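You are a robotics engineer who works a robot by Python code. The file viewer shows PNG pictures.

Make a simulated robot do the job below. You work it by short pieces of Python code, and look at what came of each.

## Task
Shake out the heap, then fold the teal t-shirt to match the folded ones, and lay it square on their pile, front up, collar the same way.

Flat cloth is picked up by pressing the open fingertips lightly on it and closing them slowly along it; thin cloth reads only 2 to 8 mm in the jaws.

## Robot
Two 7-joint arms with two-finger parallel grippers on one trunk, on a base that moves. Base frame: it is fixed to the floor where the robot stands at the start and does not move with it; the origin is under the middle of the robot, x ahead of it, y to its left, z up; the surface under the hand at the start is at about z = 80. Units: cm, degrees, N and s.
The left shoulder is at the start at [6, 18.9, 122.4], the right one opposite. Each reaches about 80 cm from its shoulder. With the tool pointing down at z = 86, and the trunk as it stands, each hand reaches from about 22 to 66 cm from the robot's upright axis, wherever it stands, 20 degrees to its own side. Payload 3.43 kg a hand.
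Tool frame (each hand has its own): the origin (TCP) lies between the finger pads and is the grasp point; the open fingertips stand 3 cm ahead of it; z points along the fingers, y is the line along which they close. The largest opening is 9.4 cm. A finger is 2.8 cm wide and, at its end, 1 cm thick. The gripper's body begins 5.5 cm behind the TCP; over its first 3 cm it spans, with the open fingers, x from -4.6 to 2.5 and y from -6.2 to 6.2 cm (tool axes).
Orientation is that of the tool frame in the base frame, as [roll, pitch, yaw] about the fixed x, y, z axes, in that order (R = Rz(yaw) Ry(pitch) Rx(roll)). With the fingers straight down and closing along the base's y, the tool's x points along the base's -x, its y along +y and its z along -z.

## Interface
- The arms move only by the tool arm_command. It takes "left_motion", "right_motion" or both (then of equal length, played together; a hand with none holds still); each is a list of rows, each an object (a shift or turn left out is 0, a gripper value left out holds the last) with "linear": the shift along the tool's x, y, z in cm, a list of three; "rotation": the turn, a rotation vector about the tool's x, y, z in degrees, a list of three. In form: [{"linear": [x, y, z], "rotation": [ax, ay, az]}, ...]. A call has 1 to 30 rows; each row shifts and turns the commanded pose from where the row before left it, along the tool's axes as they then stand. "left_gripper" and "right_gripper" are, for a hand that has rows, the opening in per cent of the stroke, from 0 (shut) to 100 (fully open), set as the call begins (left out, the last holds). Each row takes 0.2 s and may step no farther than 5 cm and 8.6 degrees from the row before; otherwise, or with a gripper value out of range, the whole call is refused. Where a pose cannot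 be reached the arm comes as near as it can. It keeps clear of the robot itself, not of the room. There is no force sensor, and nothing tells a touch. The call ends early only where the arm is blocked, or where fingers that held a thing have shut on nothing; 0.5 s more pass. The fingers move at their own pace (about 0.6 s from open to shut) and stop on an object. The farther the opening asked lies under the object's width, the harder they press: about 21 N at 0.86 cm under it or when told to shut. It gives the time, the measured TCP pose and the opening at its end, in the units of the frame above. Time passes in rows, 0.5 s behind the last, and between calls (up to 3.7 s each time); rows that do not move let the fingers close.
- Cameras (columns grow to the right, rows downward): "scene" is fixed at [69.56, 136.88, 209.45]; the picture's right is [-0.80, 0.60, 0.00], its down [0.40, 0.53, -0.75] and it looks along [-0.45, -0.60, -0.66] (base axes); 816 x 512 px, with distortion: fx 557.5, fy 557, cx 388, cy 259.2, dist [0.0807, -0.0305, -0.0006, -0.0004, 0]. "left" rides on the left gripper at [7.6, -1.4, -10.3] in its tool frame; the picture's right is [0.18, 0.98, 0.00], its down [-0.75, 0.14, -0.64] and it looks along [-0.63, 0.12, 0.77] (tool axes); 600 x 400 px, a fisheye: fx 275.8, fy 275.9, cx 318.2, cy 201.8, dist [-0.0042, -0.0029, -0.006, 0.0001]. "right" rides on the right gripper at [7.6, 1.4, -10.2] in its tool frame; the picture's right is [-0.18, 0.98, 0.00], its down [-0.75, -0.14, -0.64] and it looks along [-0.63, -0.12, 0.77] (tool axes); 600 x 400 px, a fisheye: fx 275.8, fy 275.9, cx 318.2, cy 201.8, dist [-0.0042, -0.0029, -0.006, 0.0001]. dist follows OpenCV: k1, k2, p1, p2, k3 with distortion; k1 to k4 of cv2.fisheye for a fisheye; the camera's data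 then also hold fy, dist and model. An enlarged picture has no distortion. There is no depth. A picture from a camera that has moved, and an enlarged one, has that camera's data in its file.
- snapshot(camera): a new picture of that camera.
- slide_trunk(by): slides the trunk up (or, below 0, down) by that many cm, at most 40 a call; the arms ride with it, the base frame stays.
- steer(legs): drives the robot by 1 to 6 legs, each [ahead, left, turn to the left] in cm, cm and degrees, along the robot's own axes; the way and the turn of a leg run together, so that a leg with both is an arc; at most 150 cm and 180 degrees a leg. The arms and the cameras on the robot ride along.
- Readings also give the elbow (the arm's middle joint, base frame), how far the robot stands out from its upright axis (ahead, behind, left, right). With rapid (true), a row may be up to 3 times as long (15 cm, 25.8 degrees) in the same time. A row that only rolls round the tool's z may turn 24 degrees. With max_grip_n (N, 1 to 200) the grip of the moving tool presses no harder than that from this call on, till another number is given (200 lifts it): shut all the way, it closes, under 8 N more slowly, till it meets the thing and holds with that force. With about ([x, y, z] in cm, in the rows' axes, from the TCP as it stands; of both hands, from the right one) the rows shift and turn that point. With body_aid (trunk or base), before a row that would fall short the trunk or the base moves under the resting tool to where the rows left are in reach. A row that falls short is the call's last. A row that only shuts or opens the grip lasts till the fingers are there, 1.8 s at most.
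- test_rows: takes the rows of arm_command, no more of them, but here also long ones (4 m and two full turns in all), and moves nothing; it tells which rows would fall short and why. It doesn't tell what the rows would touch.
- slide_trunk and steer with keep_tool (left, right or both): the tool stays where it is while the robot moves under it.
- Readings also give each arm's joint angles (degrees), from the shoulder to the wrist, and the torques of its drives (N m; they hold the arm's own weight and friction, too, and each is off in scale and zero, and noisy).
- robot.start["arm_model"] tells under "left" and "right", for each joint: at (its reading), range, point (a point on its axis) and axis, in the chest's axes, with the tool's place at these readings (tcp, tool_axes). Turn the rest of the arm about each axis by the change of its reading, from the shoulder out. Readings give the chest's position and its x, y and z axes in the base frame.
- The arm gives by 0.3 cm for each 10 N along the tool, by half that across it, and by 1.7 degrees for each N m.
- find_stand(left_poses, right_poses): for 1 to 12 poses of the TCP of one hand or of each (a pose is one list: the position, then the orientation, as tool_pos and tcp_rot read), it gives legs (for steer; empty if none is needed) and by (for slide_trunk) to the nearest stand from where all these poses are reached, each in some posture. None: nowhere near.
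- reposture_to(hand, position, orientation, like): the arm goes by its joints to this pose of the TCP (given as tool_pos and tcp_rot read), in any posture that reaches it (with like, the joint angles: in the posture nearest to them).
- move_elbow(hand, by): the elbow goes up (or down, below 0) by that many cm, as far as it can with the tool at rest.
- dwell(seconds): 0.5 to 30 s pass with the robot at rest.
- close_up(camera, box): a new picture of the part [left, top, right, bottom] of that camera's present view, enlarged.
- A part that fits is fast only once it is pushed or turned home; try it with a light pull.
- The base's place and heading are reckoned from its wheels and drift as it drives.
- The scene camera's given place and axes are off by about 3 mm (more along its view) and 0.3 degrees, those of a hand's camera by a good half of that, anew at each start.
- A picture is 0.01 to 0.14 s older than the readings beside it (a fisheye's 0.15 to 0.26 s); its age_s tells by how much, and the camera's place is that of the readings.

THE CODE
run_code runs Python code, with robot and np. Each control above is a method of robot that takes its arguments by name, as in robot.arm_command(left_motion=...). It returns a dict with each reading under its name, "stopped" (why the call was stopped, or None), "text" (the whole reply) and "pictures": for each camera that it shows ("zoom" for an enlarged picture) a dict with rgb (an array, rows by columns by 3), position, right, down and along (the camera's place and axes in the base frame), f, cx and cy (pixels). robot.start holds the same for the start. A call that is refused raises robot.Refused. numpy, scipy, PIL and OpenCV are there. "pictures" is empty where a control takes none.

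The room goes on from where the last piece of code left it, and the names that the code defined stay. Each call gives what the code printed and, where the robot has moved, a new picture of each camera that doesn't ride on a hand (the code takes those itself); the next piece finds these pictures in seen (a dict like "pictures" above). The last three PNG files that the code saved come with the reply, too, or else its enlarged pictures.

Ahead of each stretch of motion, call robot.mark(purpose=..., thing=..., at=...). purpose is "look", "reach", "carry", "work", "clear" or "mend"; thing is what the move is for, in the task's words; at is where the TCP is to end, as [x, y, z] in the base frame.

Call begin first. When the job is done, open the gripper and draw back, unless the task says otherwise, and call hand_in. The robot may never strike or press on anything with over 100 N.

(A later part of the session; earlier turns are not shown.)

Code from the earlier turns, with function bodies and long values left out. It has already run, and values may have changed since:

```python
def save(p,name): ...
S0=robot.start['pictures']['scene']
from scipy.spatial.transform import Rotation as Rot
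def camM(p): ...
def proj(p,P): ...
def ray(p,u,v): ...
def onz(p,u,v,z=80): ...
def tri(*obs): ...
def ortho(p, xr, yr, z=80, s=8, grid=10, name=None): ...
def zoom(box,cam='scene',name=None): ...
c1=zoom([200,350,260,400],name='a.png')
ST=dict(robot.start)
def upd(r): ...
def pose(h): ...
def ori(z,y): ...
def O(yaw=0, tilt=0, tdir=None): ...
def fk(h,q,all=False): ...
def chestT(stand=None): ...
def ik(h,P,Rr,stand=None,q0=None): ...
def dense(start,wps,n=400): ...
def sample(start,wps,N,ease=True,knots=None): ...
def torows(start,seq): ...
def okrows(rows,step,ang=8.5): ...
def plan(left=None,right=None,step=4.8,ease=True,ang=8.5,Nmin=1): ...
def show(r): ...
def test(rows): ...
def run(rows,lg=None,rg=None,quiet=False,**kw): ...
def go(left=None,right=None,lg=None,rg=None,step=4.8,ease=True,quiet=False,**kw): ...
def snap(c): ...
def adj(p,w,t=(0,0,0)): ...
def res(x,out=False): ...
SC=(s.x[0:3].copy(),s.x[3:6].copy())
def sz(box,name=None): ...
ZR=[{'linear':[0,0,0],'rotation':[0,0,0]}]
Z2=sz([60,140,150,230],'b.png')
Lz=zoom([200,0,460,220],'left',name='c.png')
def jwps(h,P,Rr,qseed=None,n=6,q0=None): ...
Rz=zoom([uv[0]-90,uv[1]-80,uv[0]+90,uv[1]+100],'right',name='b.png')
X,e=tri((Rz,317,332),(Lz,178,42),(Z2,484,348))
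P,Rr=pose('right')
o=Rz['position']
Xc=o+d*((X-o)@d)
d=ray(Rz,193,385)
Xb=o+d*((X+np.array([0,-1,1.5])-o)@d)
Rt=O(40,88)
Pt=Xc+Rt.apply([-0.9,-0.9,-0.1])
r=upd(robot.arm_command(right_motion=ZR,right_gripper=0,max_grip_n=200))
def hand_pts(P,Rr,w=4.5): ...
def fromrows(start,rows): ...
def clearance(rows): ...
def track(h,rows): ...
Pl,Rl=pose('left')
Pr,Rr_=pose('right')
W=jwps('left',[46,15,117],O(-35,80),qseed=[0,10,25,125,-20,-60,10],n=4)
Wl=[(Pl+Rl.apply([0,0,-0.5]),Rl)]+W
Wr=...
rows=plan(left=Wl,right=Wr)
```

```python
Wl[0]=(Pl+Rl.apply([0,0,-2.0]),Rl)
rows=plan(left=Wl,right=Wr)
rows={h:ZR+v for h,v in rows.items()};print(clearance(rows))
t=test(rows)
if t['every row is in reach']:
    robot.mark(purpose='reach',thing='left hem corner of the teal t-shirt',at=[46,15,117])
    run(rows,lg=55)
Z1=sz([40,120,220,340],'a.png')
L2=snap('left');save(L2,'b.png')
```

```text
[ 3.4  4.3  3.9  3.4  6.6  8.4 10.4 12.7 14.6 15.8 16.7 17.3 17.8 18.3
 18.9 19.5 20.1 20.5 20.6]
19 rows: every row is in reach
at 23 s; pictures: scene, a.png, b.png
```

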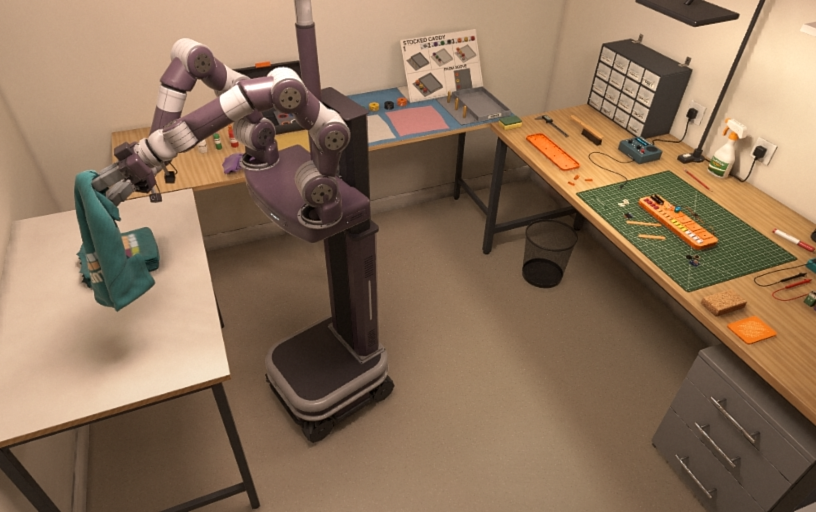

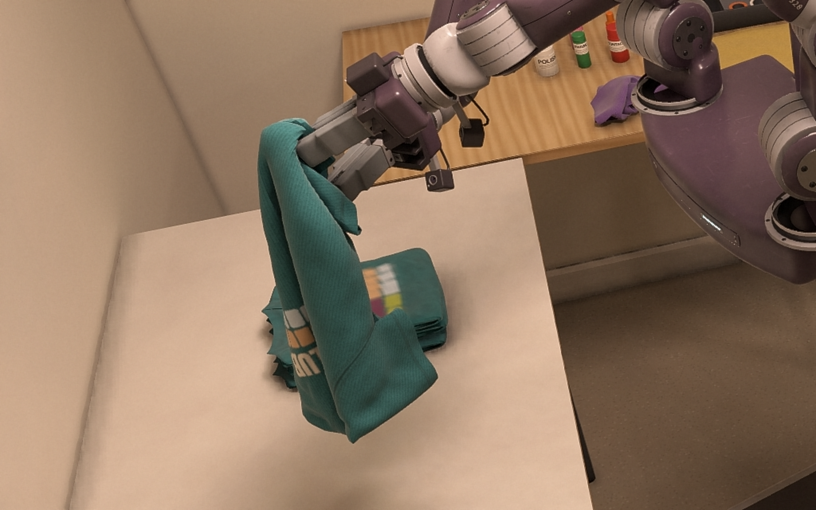

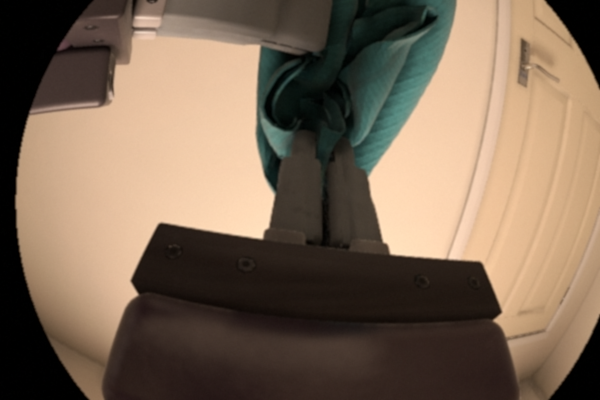

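```python
print(repr(t['every row is in reach']))
def okt(rows): return 'every row is in reach' in test(rows)['text']
robot.mark(purpose='reach',thing='left hem corner of the teal t-shirt',at=[46,15,117])
run(rows,lg=55)
Z1=sz([40,120,220,340],'a.png')
L2=snap('left');save(L2,'b.png')
```

```text
''
t 28.2 stopped None
  left [46.03, 14.9, 117.04] [-179.2, 79.9, 145.6] grip 5.2 q [17.9, -2.4, 53.8, 112.8, -56.5, -70.8, 13.4]
  right [55.97, -1.01, 143.03] [-92.2, 22.1, -78.4] grip 0.3 q [-24.2, 2.8, 8.2, 107.1, 25.4, -28.5, -90.1]
at 29 s; pictures: scene, a.png, b.png
```

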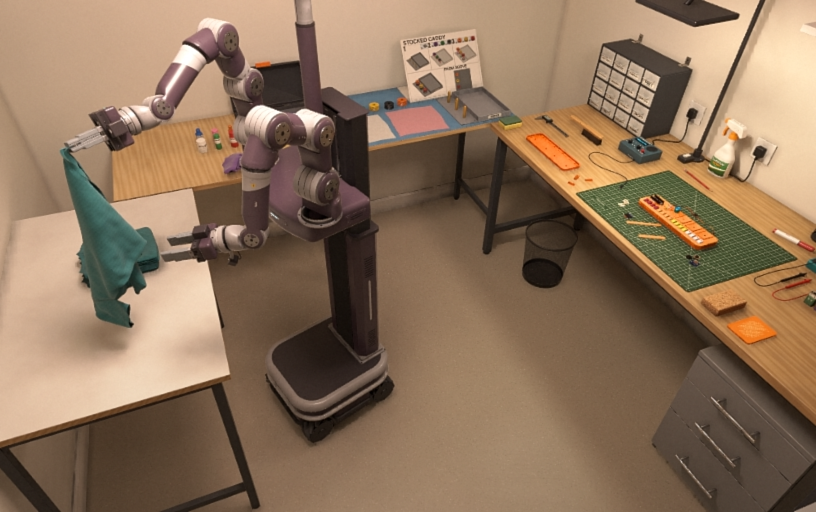

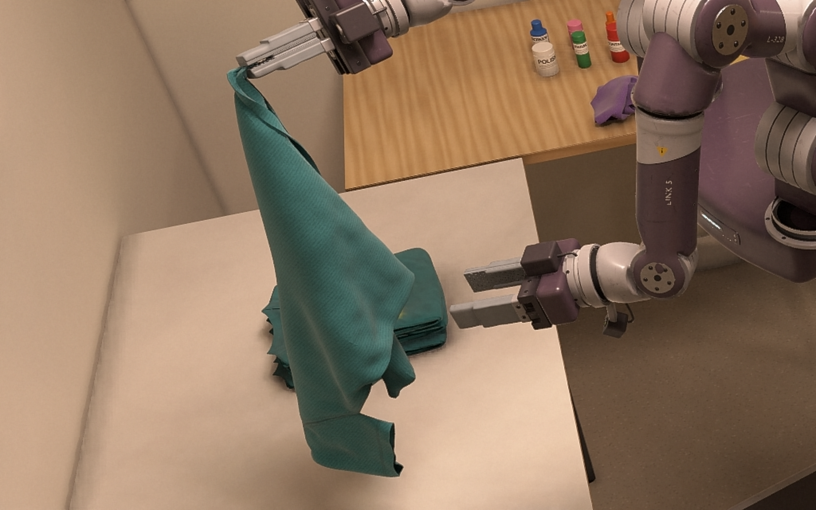

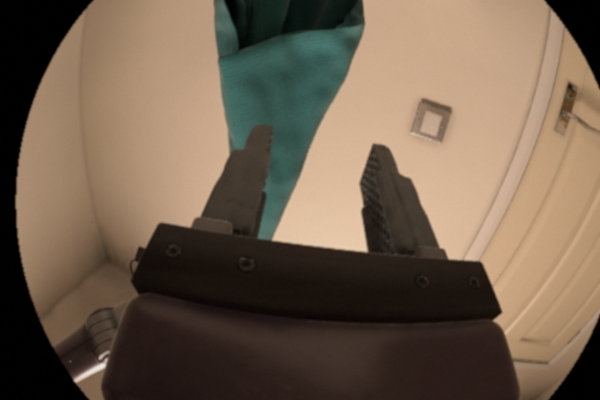

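```python
Z2=sz([80,200,180,335],'a.png')
Lz=zoom([190,0,390,140],'left',name='b.png')
Rz=zoom([150,0,600,330],'right',name='c.png')
```

```text
at 33 s; pictures: a.png, b.png, c.png
```

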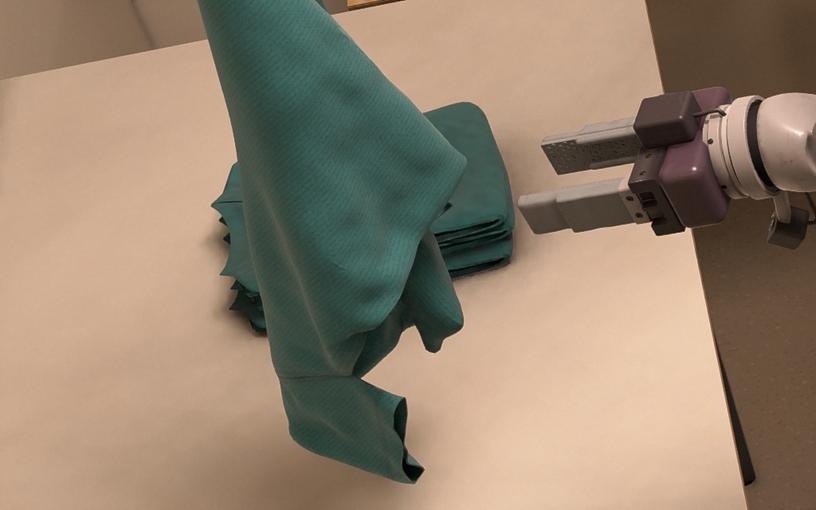

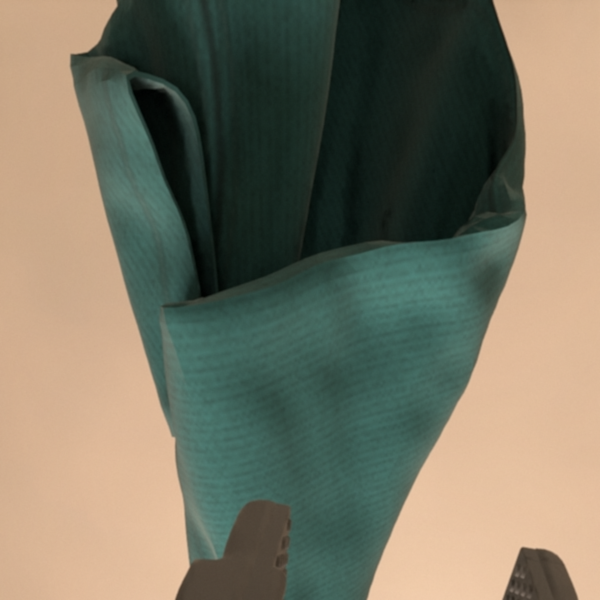

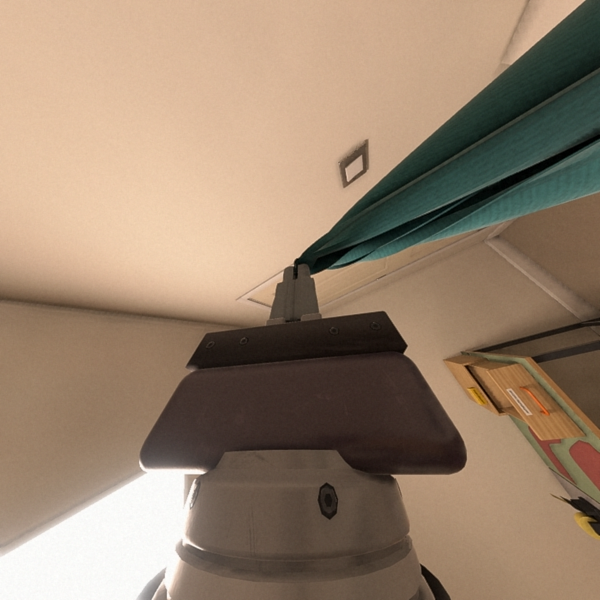

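```python
print(tri((Z2,466,162),(Lz,163,307)),tri((Z2,378,328),(Lz,525,215)),tri((Z2,435,352),(Lz,72,55)))
Z3=sz([120,215,165,275],'a.png')
Lz2=zoom([200,20,280,110],'left',name='b.png')
Rz2=zoom([400,40,600,220],'right',name='c.png')
print(proj(Rz2,tri((Z2,466,162),(Lz,163,307))[0]))
```

```text
(array([ 50.93,   1.69, 112.  ]), [0.05, 0.05]) (array([ 61.12,   8.56, 106.77]), [0.21, 0.21]) (array([5.4620e+01, 2.0000e-02, 1.0193e+02]), [6.01, 6.01])
[[ 4960.3857281  -1016.26942024]]
at 33 s; pictures: a.png, b.png, c.png
```

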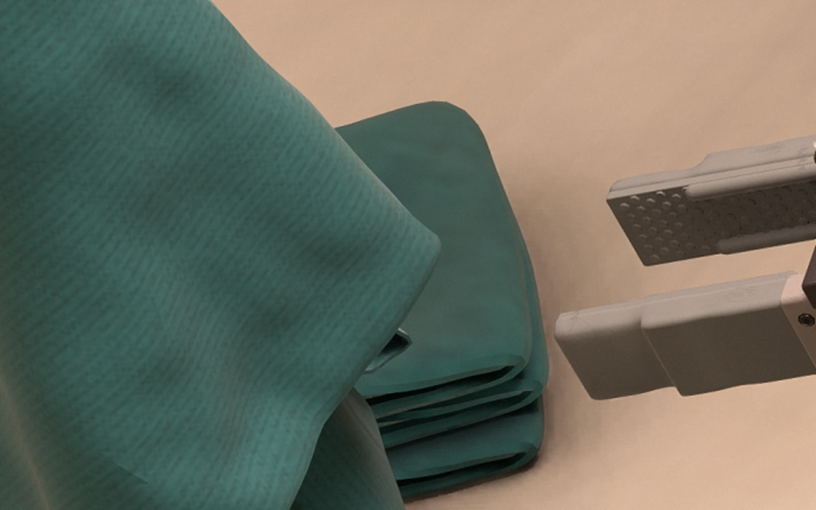

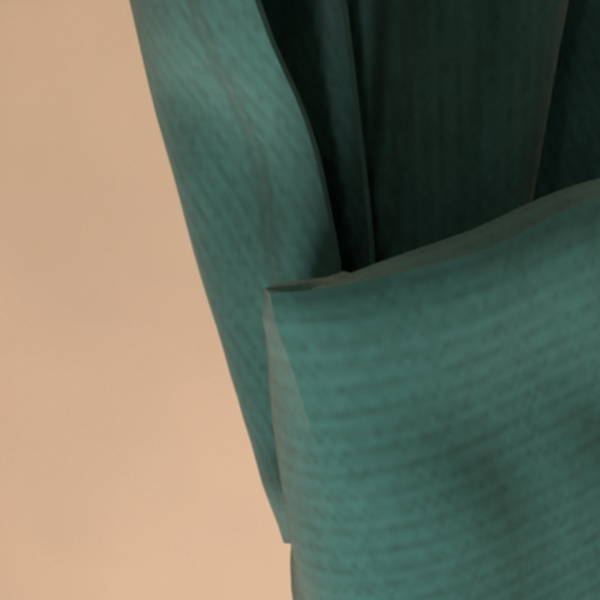

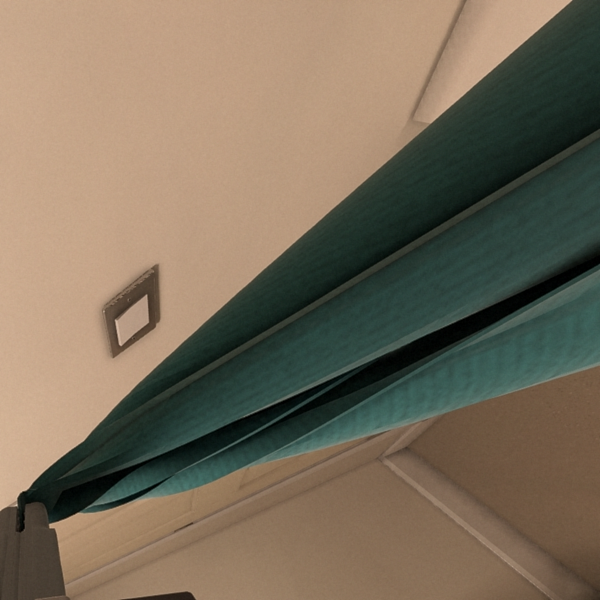

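```python
C=np.array([50.93,1.69,112.0]);Rt=O(16,78)
Ppre=C+np.array([0,0,1.3])+Rt.apply([0,0,-6.5])
rows=plan(left=[([44,8,115.5],O(-10,78)),(Ppre,Rt)]);track('left',rows);print(clearance(rows))
if okt(rows):
    robot.mark(purpose='reach',thing='left hem corner of the teal t-shirt',at=[51,1.8,113.3])
    run(rows)
    L2=snap('left');uv=proj(L2,C)[0];print(uv)
    Lz3=zoom([uv[0]-90,max(0,uv[1]-80),uv[0]+90,uv[1]+100],'left',name='b.png');print(proj(Lz3,C))
    Z3=sz([100,200,200,300],'a.png')
```

```text
left 1 [ 44.8  12.2 116.3] [  4.7  -8.   57.6 119.5 -31.1 -69.7   5.8] 0.0
left 3 [ 44.    7.9 115.5] [-22.9  -7.8  58.1 121.   13.8 -69.4  -2.2] 0.0
left 5 [ 44.2   3.3 114.9] [-44.    2.6  53.  111.   52.6 -69.6 -10.8] 0.0
left 7 [ 4.480e+01 -1.000e-01  1.147e+02] [-51.4  12.7  47.2 100.3  72.6 -71.2 -19.3] 0.0
[20.1 19.2 18.5 17.7 17.  16.3 16.2 15.9]
8 rows: every row is in reach
t 35.5 stopped None
  left [44.94, 0.01, 114.62] [178.9, 78.1, -165.1] grip 5.2 q [-51.3, 16.2, 40.3, 105.5, 71.9, -71.8, -17.7]
  right [55.92, -1.13, 143.04] [-92.1, 22.2, -78.4] grip 0.3 q [-24.2, 1.2, 10.8, 105.3, 26.1, -27.8, -90.9]
[321.99468692 110.98192788]
[[300.64233507 315.70493231]]
at 36 s; pictures: scene, b.png, a.png
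```

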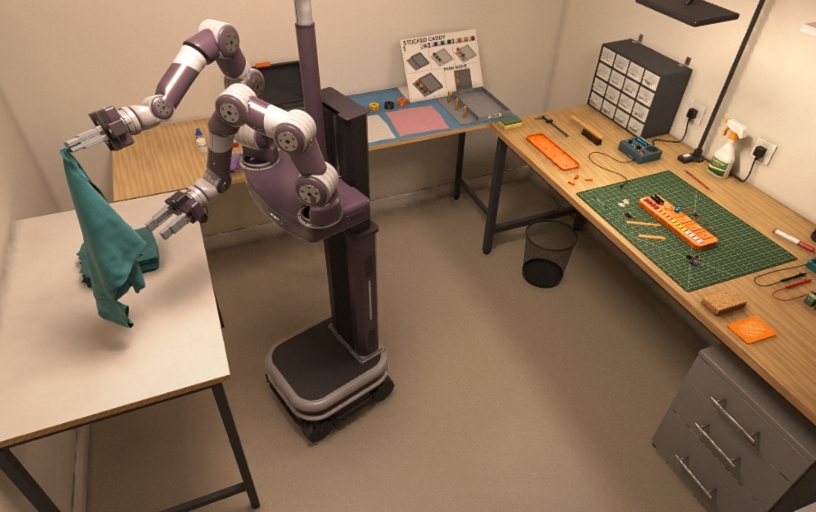

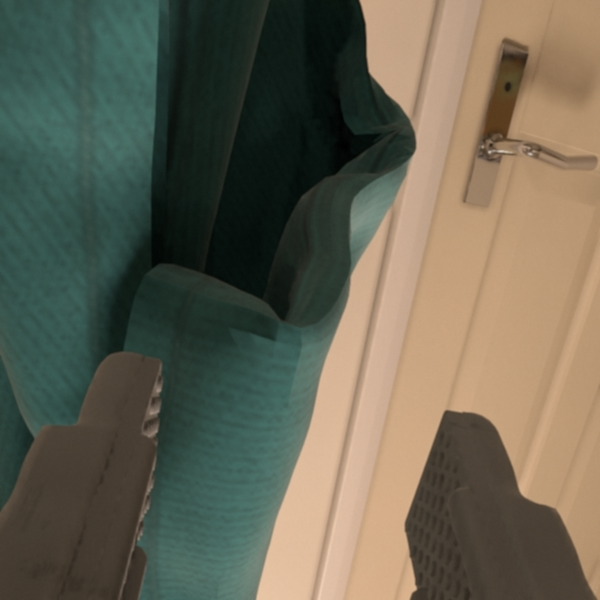

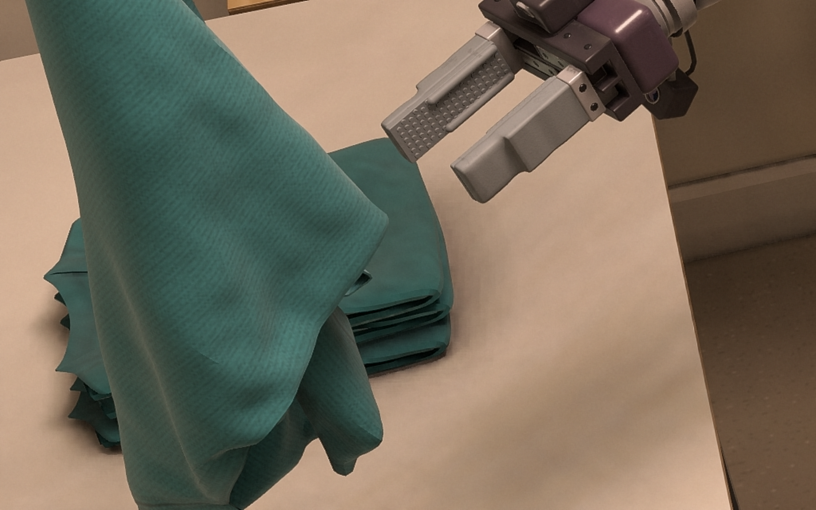

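```python
print('vertex',tri((Z2,466,162),(Lz,163,307),(Lz3,283,322)))
print('cuff tip',tri((Z2,450,205),(Lz,72,55)))
Pr,Rr_=pose('right');tip=Pr+Rr_.apply([0,0,3]);print(tip)
for uv in[(155,268),(185,268),(128,330)]:
    d=ray(Lz3,*uv)
    for s_ in(16,18,20,22,24):
        X=Lz3['position']+d*s_;print(uv,s_,X.round(1),round(np.linalg.norm(X-tip),1),proj(Lz,X).round(0),proj(Lz2,X).round(0))
save(L2,'a.png')
Lz4=zoom([190,0,400,170],'left',name='b.png')
Lz5=zoom([255,70,335,150],'left',name='c.png')
```

```text
vertex (array([ 51.  ,   1.48, 112.04]), [0.2, 0.04, 0.22])
cuff tip (array([ 52.16,  -3.67, 105.44]), [0.46, 0.46])
[ 58.84840002  -0.48648328 142.938218  ]
(155, 268) 16 [ 49.8  -1.9 111.3] 32.9 [[ 60. 258.]] [[ 66. 193.]]
(155, 268) 18 [ 51.8  -1.5 111.5] 32.2 [[122. 279.]] [[185. 235.]]
(155, 268) 20 [ 53.7  -1.2 111.8] 31.6 [[175. 298.]] [[289. 272.]]
(155, 268) 22 [ 55.7  -0.8 112.1] 31.0 [[222. 315.]] [[380. 305.]]
(155, 268) 24 [ 57.6  -0.5 112.3] 30.7 [[263. 330.]] [[460. 333.]]
(185, 268) 16 [ 49.7  -1.3 111.2] 33.0 [[ 68. 256.]] [[ 80. 189.]]
(185, 268) 18 [ 51.7  -0.9 111.4] 32.3 [[131. 278.]] [[203. 233.]]
(185, 268) 20 [ 53.6  -0.5 111.7] 31.7 [[185. 297.]] [[310. 270.]]
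(185, 268) 22 [ 5.550e+01 -1.000e-01  1.119e+02] 31.2 [[233. 314.]] [[403. 303.]]
(185, 268) 24 [ 57.5   0.4 112.2] 30.8 [[276. 329.]] [[486. 332.]]
(128, 330) 16 [ 49.7  -2.3 112.5] 31.9 [[ 52. 298.]] [[ 48. 272.]]
(128, 330) 18 [ 51.6  -2.  112.9] 30.9 [[110. 321.]] [[163. 317.]]
(128, 330) 20 [ 53.6  -1.7 113.3] 30.1 [[161. 341.]] [[262. 355.]]
(128, 330) 22 [ 55.5  -1.4 113.7] 29.4 [[206. 358.]] [[349. 389.]]
(128, 330) 24 [ 57.4  -1.1 114.1] 28.9 [[245. 373.]] [[426. 419.]]
at 36 s; pictures: a.png, b.png, c.png
```

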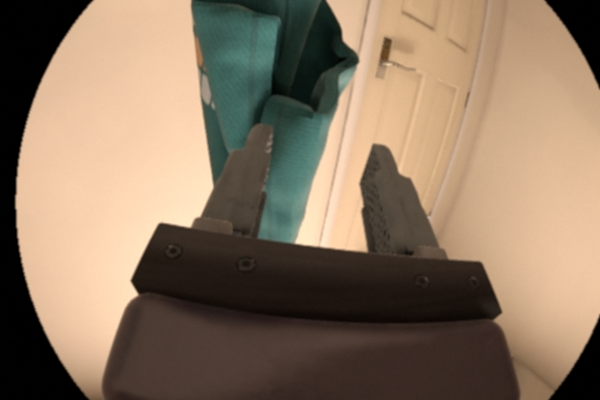

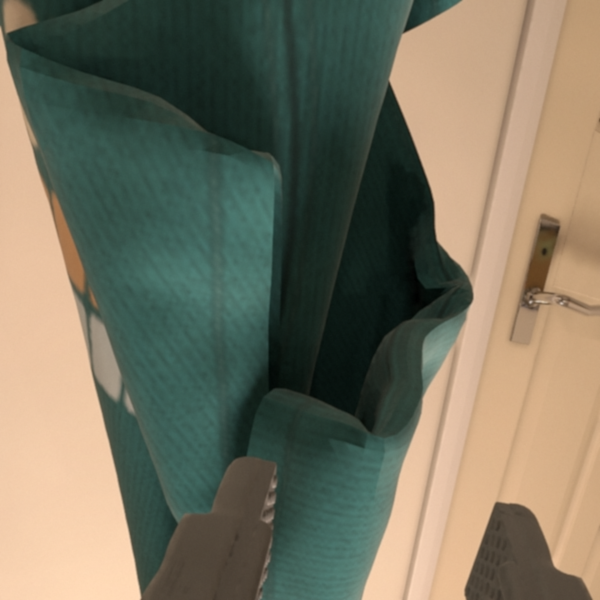

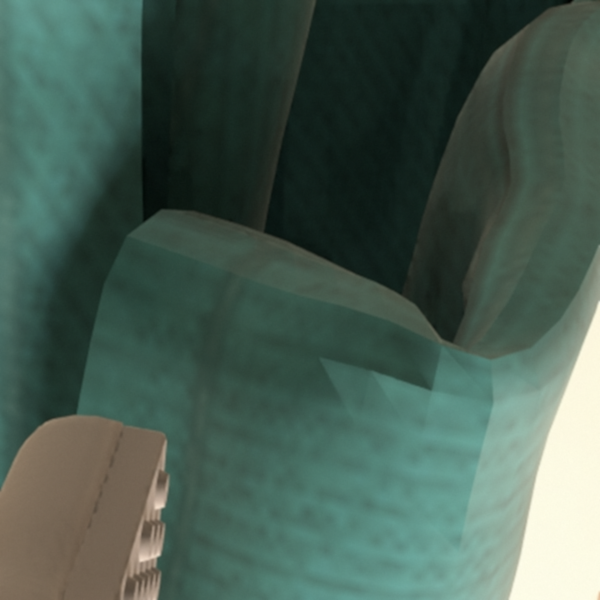

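```python
Rt=O(5,78);V=np.array([51.0,1.5,112.05])
Pt=V+Rt.apply([-1.3,0,-0.7]);print(Pt)
robot.mark(purpose='reach',thing='left hem corner of the teal t-shirt',at=[float(x) for x in Pt])
go(left=[(Pt+Rt.apply([0,0,-2.8]),O(8,78)),(Pt,Rt)],step=2.5)
zoom([220,40,420,240],'left',name='a.png')
r=upd(robot.arm_command(left_motion=ZR,left_gripper=0));show(r)
zoom([220,40,420,240],'left',name='b.png')
Z3=sz([100,200,200,300],'c.png')
```

```text
[ 50.58715886   1.46388108 113.46713006]
t 36.8 stopped None
  left [50.54, 1.48, 113.48] [-179.4, 78.0, -173.9] grip 5.2 q [-38.3, 16.8, 42.6, 103.8, 47.6, -66.4, -12.4]
  right [55.92, -1.12, 143.04] [-92.1, 22.2, -78.4] grip 0.3 q [-24.3, 1.1, 10.8, 105.4, 26.2, -27.8, -90.9]
t 38.0 stopped None
  left [50.59, 1.45, 113.49] [-179.6, 77.8, -174.2] grip 0.61 q [-38.3, 16.9, 42.5, 103.8, 47.6, -66.1, -12.6]
  right [55.93, -1.11, 143.04] [-92.1, 22.2, -78.4] grip 0.3 q [-24.3, 1.2, 10.8, 105.4, 26.1, -27.8, -90.9]
at 39 s; pictures: scene, a.png, b.png, c.png
```

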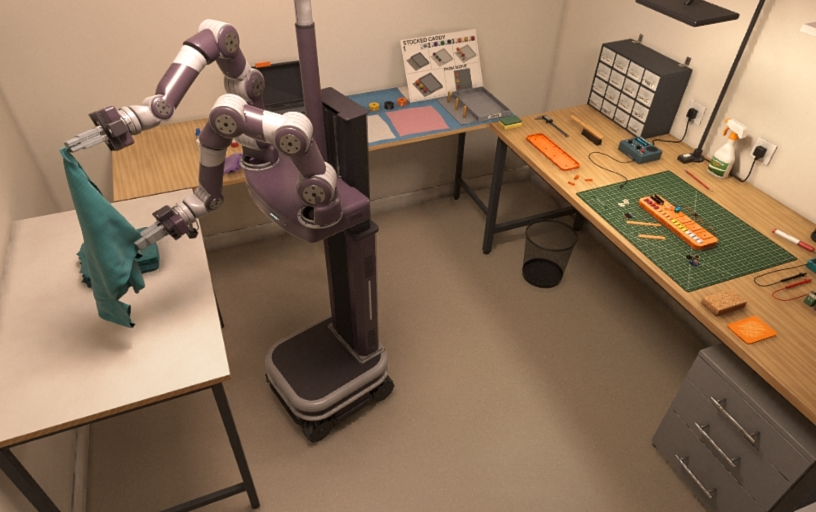

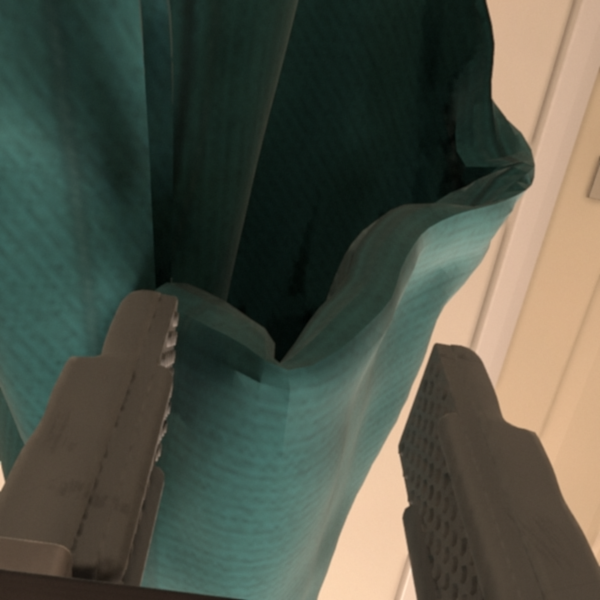

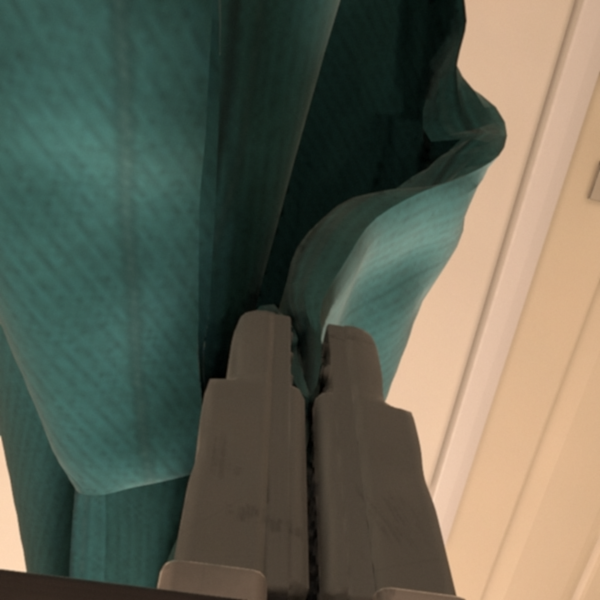

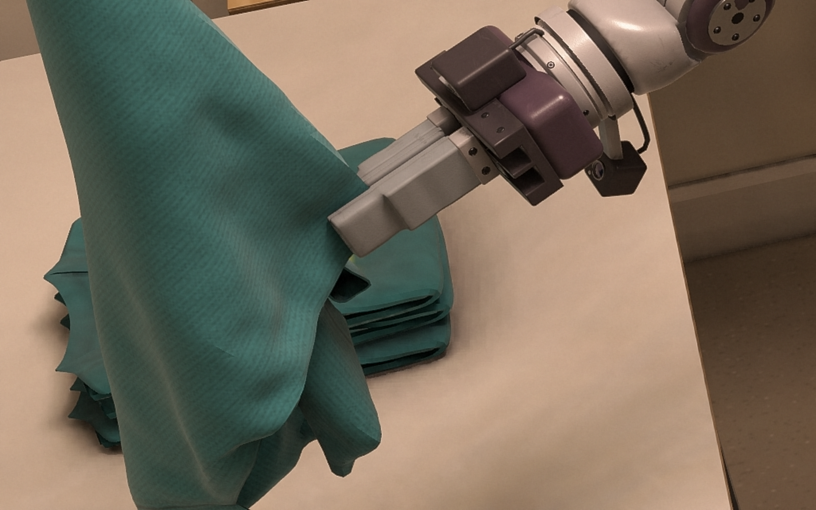

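```python
S0a=adj(S0,*SC)
TZ=80.1
cz=sz([180,175,230,225],'a.png');cz2=sz([0,200,50,250],'b.png');cz3=sz([0,410,60,470],'c.png')
print(onz(adj(c1,*SC),404,247,TZ))
for uv in[(193,189),(15,221),(0,441),(212,281)]: print(onz(S0a,*uv,TZ))
print('wheel',onz(S0a,318,441,0),onz(S0a,385,398,0),'leg',onz(S0a,250,509,0),onz(S0a,259,505,0))
```

```text
[46.54072271 30.27400275 80.1       ]
[ 17.8741802  -65.56095133  80.1       ]
[ 78.49777919 -84.23473184  80.1       ]
[100.38320435  14.1818342   80.1       ]
[34.60559465 -9.19627325 80.1       ]
wheel [17.95071875 18.09088984  0.        ] [-16.55517254  18.22781053   0.        ] leg [52.53464392 26.40387839  0.        ] [49.21492054 27.11516275  0.        ]
at 39 s; pictures: a.png, b.png, c.png
```

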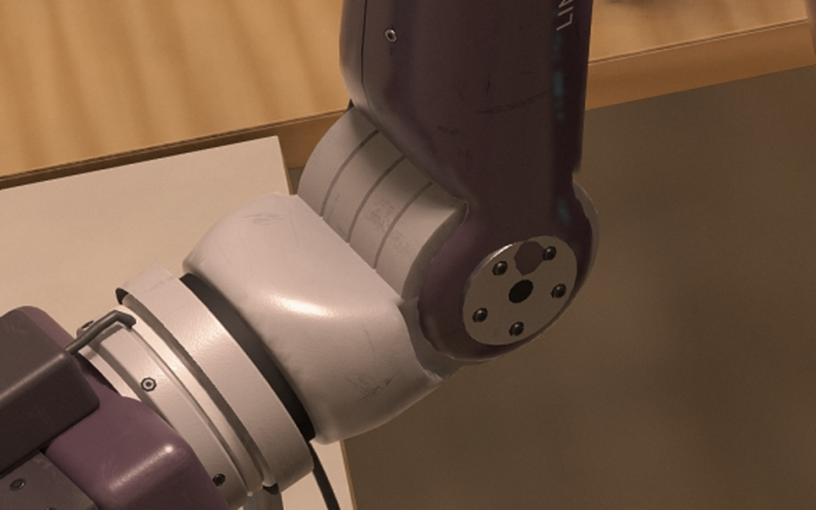

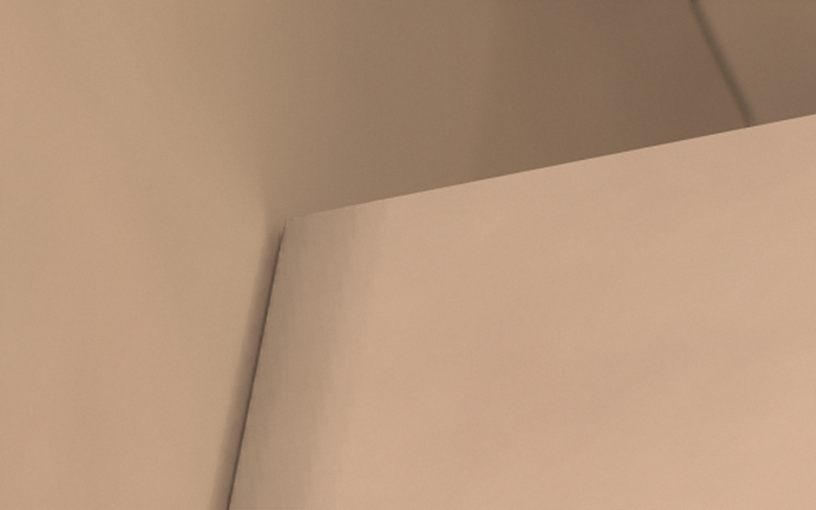

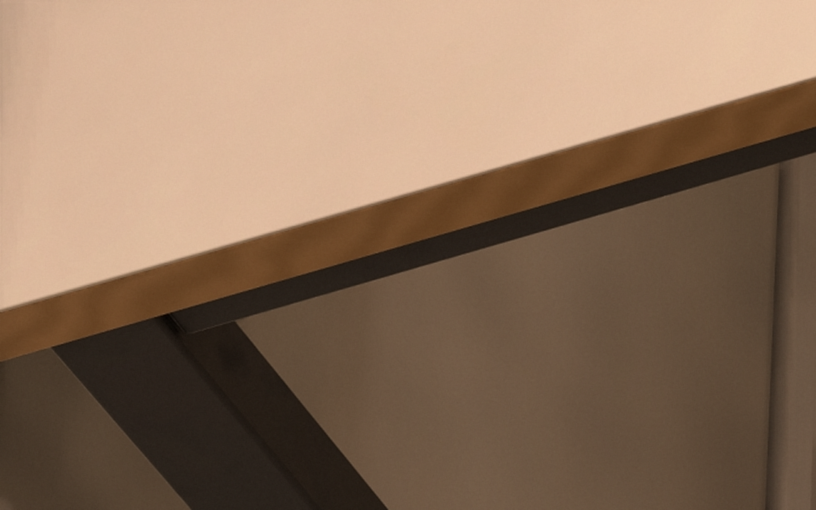

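```python
HD=-16.66;a_=np.radians(HD);U=np.array([np.cos(a_),np.sin(a_),0]);Vv=np.array([-np.sin(a_),np.cos(a_),0])
def T(u,v,z): return U*u+Vv*v+np.array([0,0,z])
def uvz(P): P=np.array(P,float);return np.array([P@U,P@Vv,P[2]]).round(2)
def OT(yaw=0,tilt=0,tdir=None): return O(yaw+HD,tilt,None if tdir is None else tdir+HD)
def leg_to(u,v,hd):
    x,y,h=ST['robot x, y, heading'];d=T(u,v,0)[:2]-np.array([x,y]);th=np.radians(hd+HD-h)
    a=-np.radians(h)-th/2;k=1 if abs(th)<1e-4 else (th/2)/np.sin(th/2)
    return [float(k*(np.cos(a)*d[0]-np.sin(a)*d[1])),float(k*(np.sin(a)*d[0]+np.cos(a)*d[1])),float(np.degrees(th))]
def showT():
    x,y,h=ST['robot x, y, heading'];print('base',uvz([x,y,0]),round(h-HD,2),'chest z',ST['chest position'][2],'L',uvz(ST['left_tool_pos']),'R',uvz(ST['right_tool_pos']))
leg=leg_to(0,12,0);print(leg)
robot.mark(purpose='carry',thing='teal t-shirt, to the free part of the table',at=[float(x) for x in T(50.6,13.4,113.5)])
r=upd(robot.steer(legs=[leg]));show(r);showT()
def tipto(tip,Rr): return (np.array(tip)-Rr.apply([0,0,3]),Rr)
RL=OT(-90,85,-8);RR=OT(90,85,8)
Pl,Rl=pose('left');Pr,Rr_=pose('right')
tl0=Pl+Rl.apply([0,0,3]);tr0=Pr+Rr_.apply([0,0,3]);print(uvz(tl0),uvz(tr0),np.linalg.norm(tl0-tr0))
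Wl=[tipto(T(54,22,117),OT(-25,80,-3)),tipto(T(55,28.5,126),OT(-58,83,-8)),tipto(T(55,31,137),RL)]
Wr=[tipto(T(57.5,7.5,141.5),OT(83,87,11)),tipto(T(56,2.5,139),OT(87,86,10)),tipto(T(55,1,137),RR)]
rows=plan(left=Wl,right=Wr);track('left',rows);track('right',rows)
def tipdist(rows):
    return np.round([np.linalg.norm(a[0]+a[1].apply([0,0,3])-b[0]-b[1].apply([0,0,3])) for a,b in zip(fromrows(pose('left'),rows['left']),fromrows(pose('right'),rows['right']))],1)
print(tipdist(rows),clearance(rows));okt(rows)
```

```text
[1.953892150130204, 11.732983499469942, -16.66]
t 40.8 stopped None
  left [52.44, -1.95, 113.51] [179.9, 77.9, 169.3] grip 0.59 q [-38.3, 16.8, 42.5, 103.8, 47.7, -66.1, -12.5]
  right [56.84, -5.96, 143.06] [-92.1, 22.3, -94.4] grip 0.3 q [-24.3, 1.1, 10.8, 105.4, 26.1, -27.8, -90.9]
base [ 0.68 11.23  0.  ] 0.66 chest z 122.41 L [ 50.8   13.17 113.51] R [ 56.16  10.59 143.06]
[ 53.71  13.48 112.88] [ 59.08  11.26 142.96] 30.632561993380722
left 1 [ 53.7   2.2 114.9] [-29.1  11.6  44.1 110.5  32.9 -67.4 -17.1] 0.0
left 3 [ 55.5   7.1 117.9] [-14.8   4.4  42.8 117.5  11.8 -65.2 -26.7] 0.0
left 5 [ 57.3  10.9 122.6] [ -3.1  -1.6  38.5 120.2  -4.  -59.2 -37.5] 0.0
left 7 [ 58.3  13.3 127.9] [  4.2  -6.9  33.1 120.4 -16.5 -50.9 -45.7] 0.0
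left 9 [ 58.8  14.8 133.4] [  7.6 -11.3  27.9 119.1 -24.2 -42.3 -54.1] 0.0
left 11 [ 58.9  15.2 137.3] [  8.6 -13.5  24.3 117.  -29.8 -36.4 -58.6] 0.0
right 1 [ 55.7  -7.2 142.5] [-22.6  -0.8  11.5 107.8  24.  -28.1 -90.6] 0.0
right 3 [ 54.1  -9.3 141.5] [-19.9  -3.9  12.8 111.8  20.1 -29.  -89.6] 0.0
right 5 [ 52.3 -12.  140.1] [-14.9  -7.   14.6 115.9  10.3 -30.2 -83.7] 0.0
right 7 [ 51.1 -13.6 138.9] [-12.1  -8.7  15.8 118.8   5.6 -31.9 -82.4] 0.0
right 9 [ 50.3 -14.2 137.9] [-11.3  -9.6  16.7 120.8   5.9 -33.3 -85.1] 0.0
right 11 [ 50.  -14.4 137.3] [-11.5  -9.8  17.1 121.6   7.3 -34.2 -87.8] 0.0
[30.2 29.5 29.  28.6 28.5 28.8 29.1 29.1 29.3 29.7 29.9 30. ] [16.2 16.1 16.2 16.3 16.7 17.5 18.6 19.2 19.9 20.8 21.5 21.8]
12 rows: every row is in reach
at 41 s; pictures: scene
```

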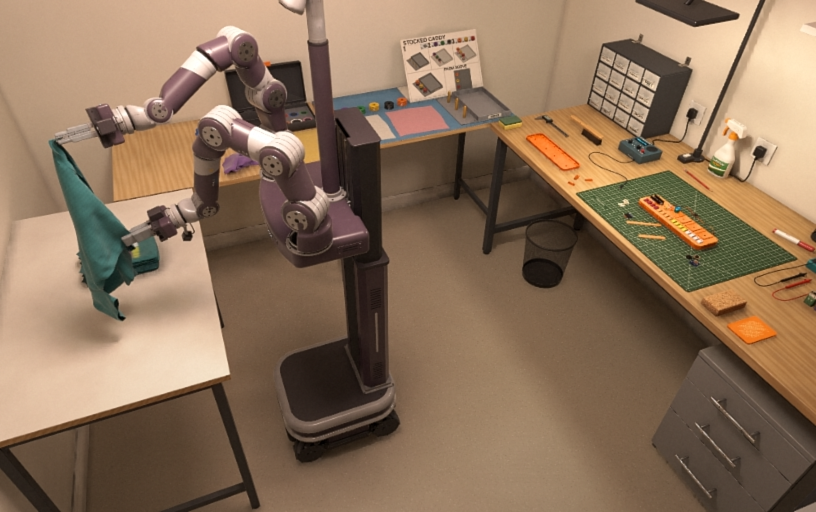

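```python
robot.mark(purpose='work',thing='spread the teal t-shirt by its hem',at=[float(x) for x in Wl[-1][0]])
run(rows);showT()
Z1=sz([20,130,220,350],'a.png')
save(snap('left'),'b.png');save(snap('right'),'c.png')
```

```text
t 45.0 stopped None
  left [58.92, 15.37, 137.23] [94.9, 8.0, 66.2] grip 0.55 q [8.3, -10.9, 19.6, 120.6, -28.0, -37.7, -60.6]
  right [50.11, -14.01, 137.29] [-95.1, 7.9, -99.4] grip 0.3 q [-11.7, -12.6, 21.9, 119.4, 7.7, -34.0, -88.1]
base [ 0.67 11.23  0.  ] 0.66 chest z 122.71 L [ 52.04  31.62 137.23] R [ 52.02   0.94 137.29]
at 46 s; pictures: scene, a.png, b.png, c.png
```

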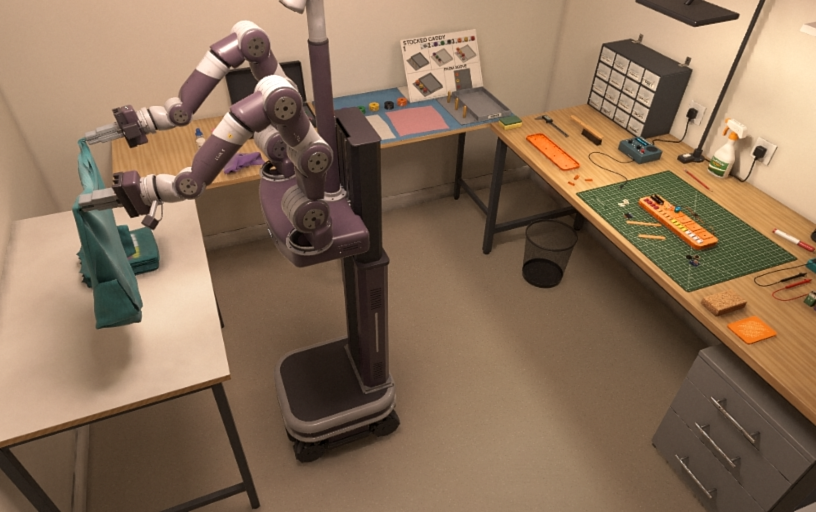

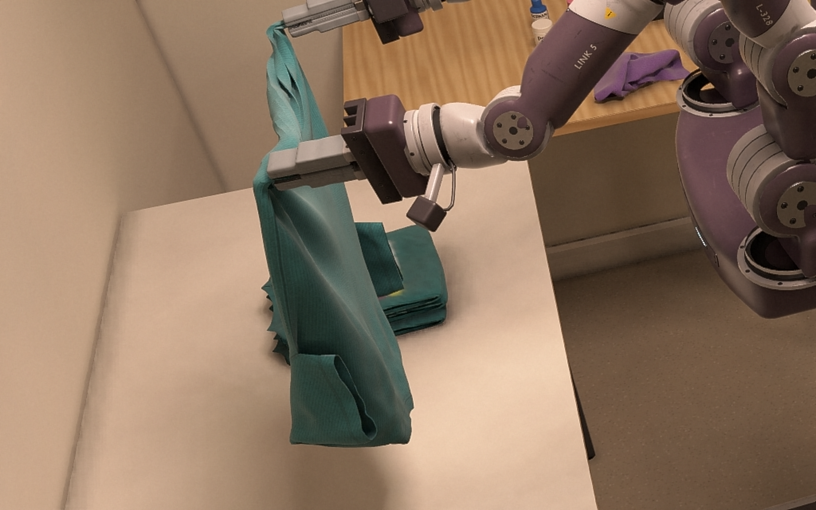

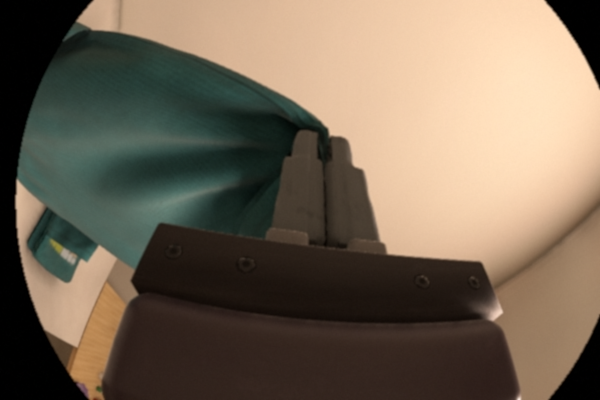

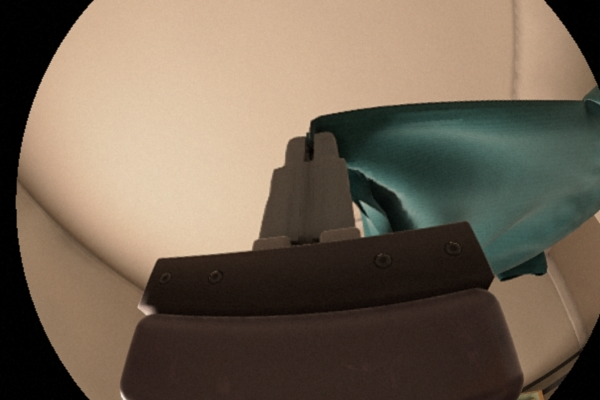

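```python
Z1=sz([55,130,145,225],'a.png')
Z2=sz([70,215,180,335],'b.png')
Lz=zoom([15,0,215,300],'left',name='c.png')
```

```text
at 49 s; pictures: a.png, b.png, c.png
```

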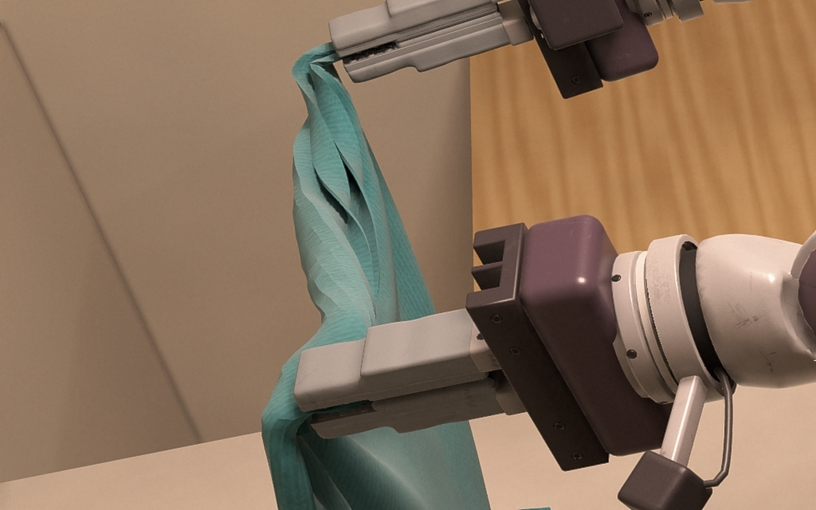

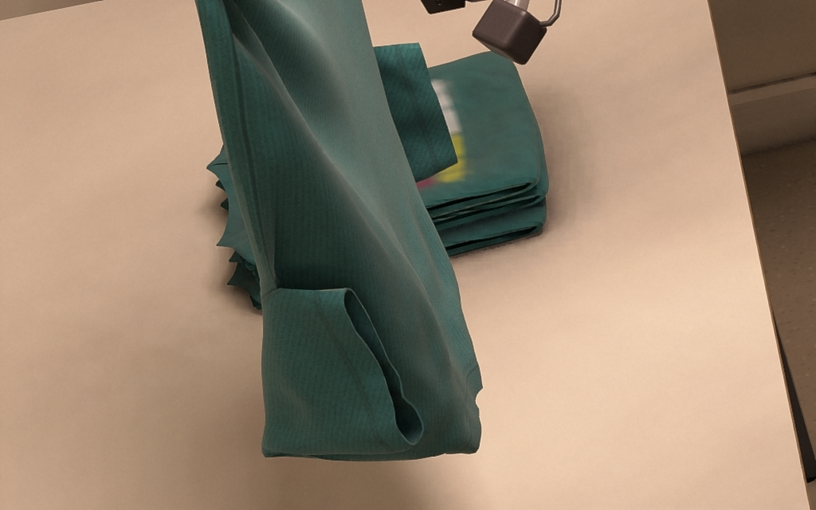

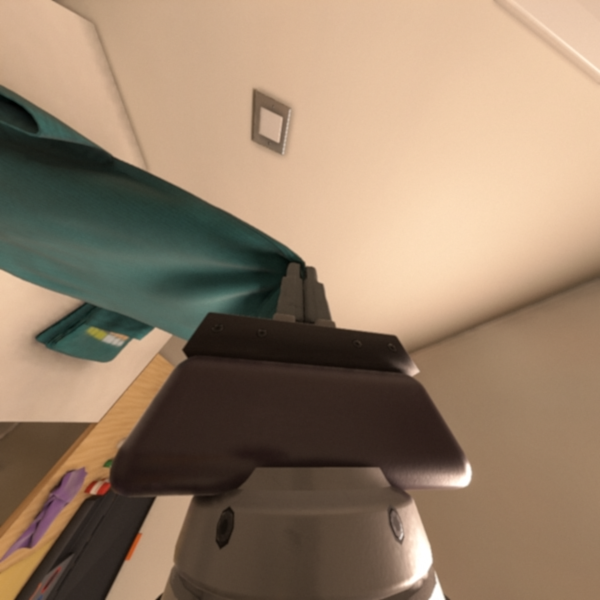

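```python
def onv(p,u_,v_,vv):
    d=ray(p,u_,v_);o=p['position'];return uvz(o+d*(vv-o@Vv)/(d@Vv))
for vv in(28,31,34): print(vv,onv(Z2,265,455,vv),onv(Z2,275,290,vv),onv(Z2,420,440,vv))
print(onv(Z2,478,450,21),onv(Z2,482,388,11))
Pl,Rl=pose('left');Pr,Rr_=pose('right')
offs=[(0,3),(0,7),(3,-3),(3,-3),(-2,7),(-2,7),(3,-3),(3,-3),(-2,7),(-2,7),(2,-2),(1,-2),(0,-2),(0,-2),(0,-2)]
sl=[(Pl+T(a,0.75,b),Rl) for a,b in offs];sr=[(Pr+T(a,-0.75,b),Rr_) for a,b in offs]
rows={'left':torows((Pl,Rl),sl),'right':torows((Pr,Rr_),sr)}
if okt(rows):
    robot.mark(purpose='work',thing='shake out the teal t-shirt',at=[float(x) for x in sl[-1][0]])
    run(rows,rapid=True);showT()
Z1=sz([55,130,145,235],'a.png')
Z2=sz([70,215,180,345],'b.png')
```

```text
28 [66.06 28.   98.95] [ 61.37  28.   111.6 ] [57.43 28.   97.03]
31 [ 65.11  31.   101.64] [ 60.54  31.   113.98] [56.7  31.   99.77]
34 [ 64.17  34.   104.34] [ 59.71  34.   116.37] [ 55.96  34.   102.51]
[56.   21.   88.44] [56.29 11.   84.99]
15 rows: every row is in reach
t 53.0 stopped None
  left [59.16, 16.13, 135.23] [95.1, 7.9, 66.2] grip 0.55 q [10.0, -1.7, 8.2, 129.4, -27.2, -43.9, -63.4]
  right [50.04, -14.75, 135.2] [-95.0, 7.9, -99.3] grip 0.29 q [-10.0, 0.4, 3.7, 132.6, 4.0, -41.7, -84.9]
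base [ 0.67 11.23  0.  ] 0.66 chest z 122.83 L [ 52.05  32.41 135.23] R [ 52.17   0.22 135.2 ]
at 53 s; pictures: scene, a.png, b.png
```

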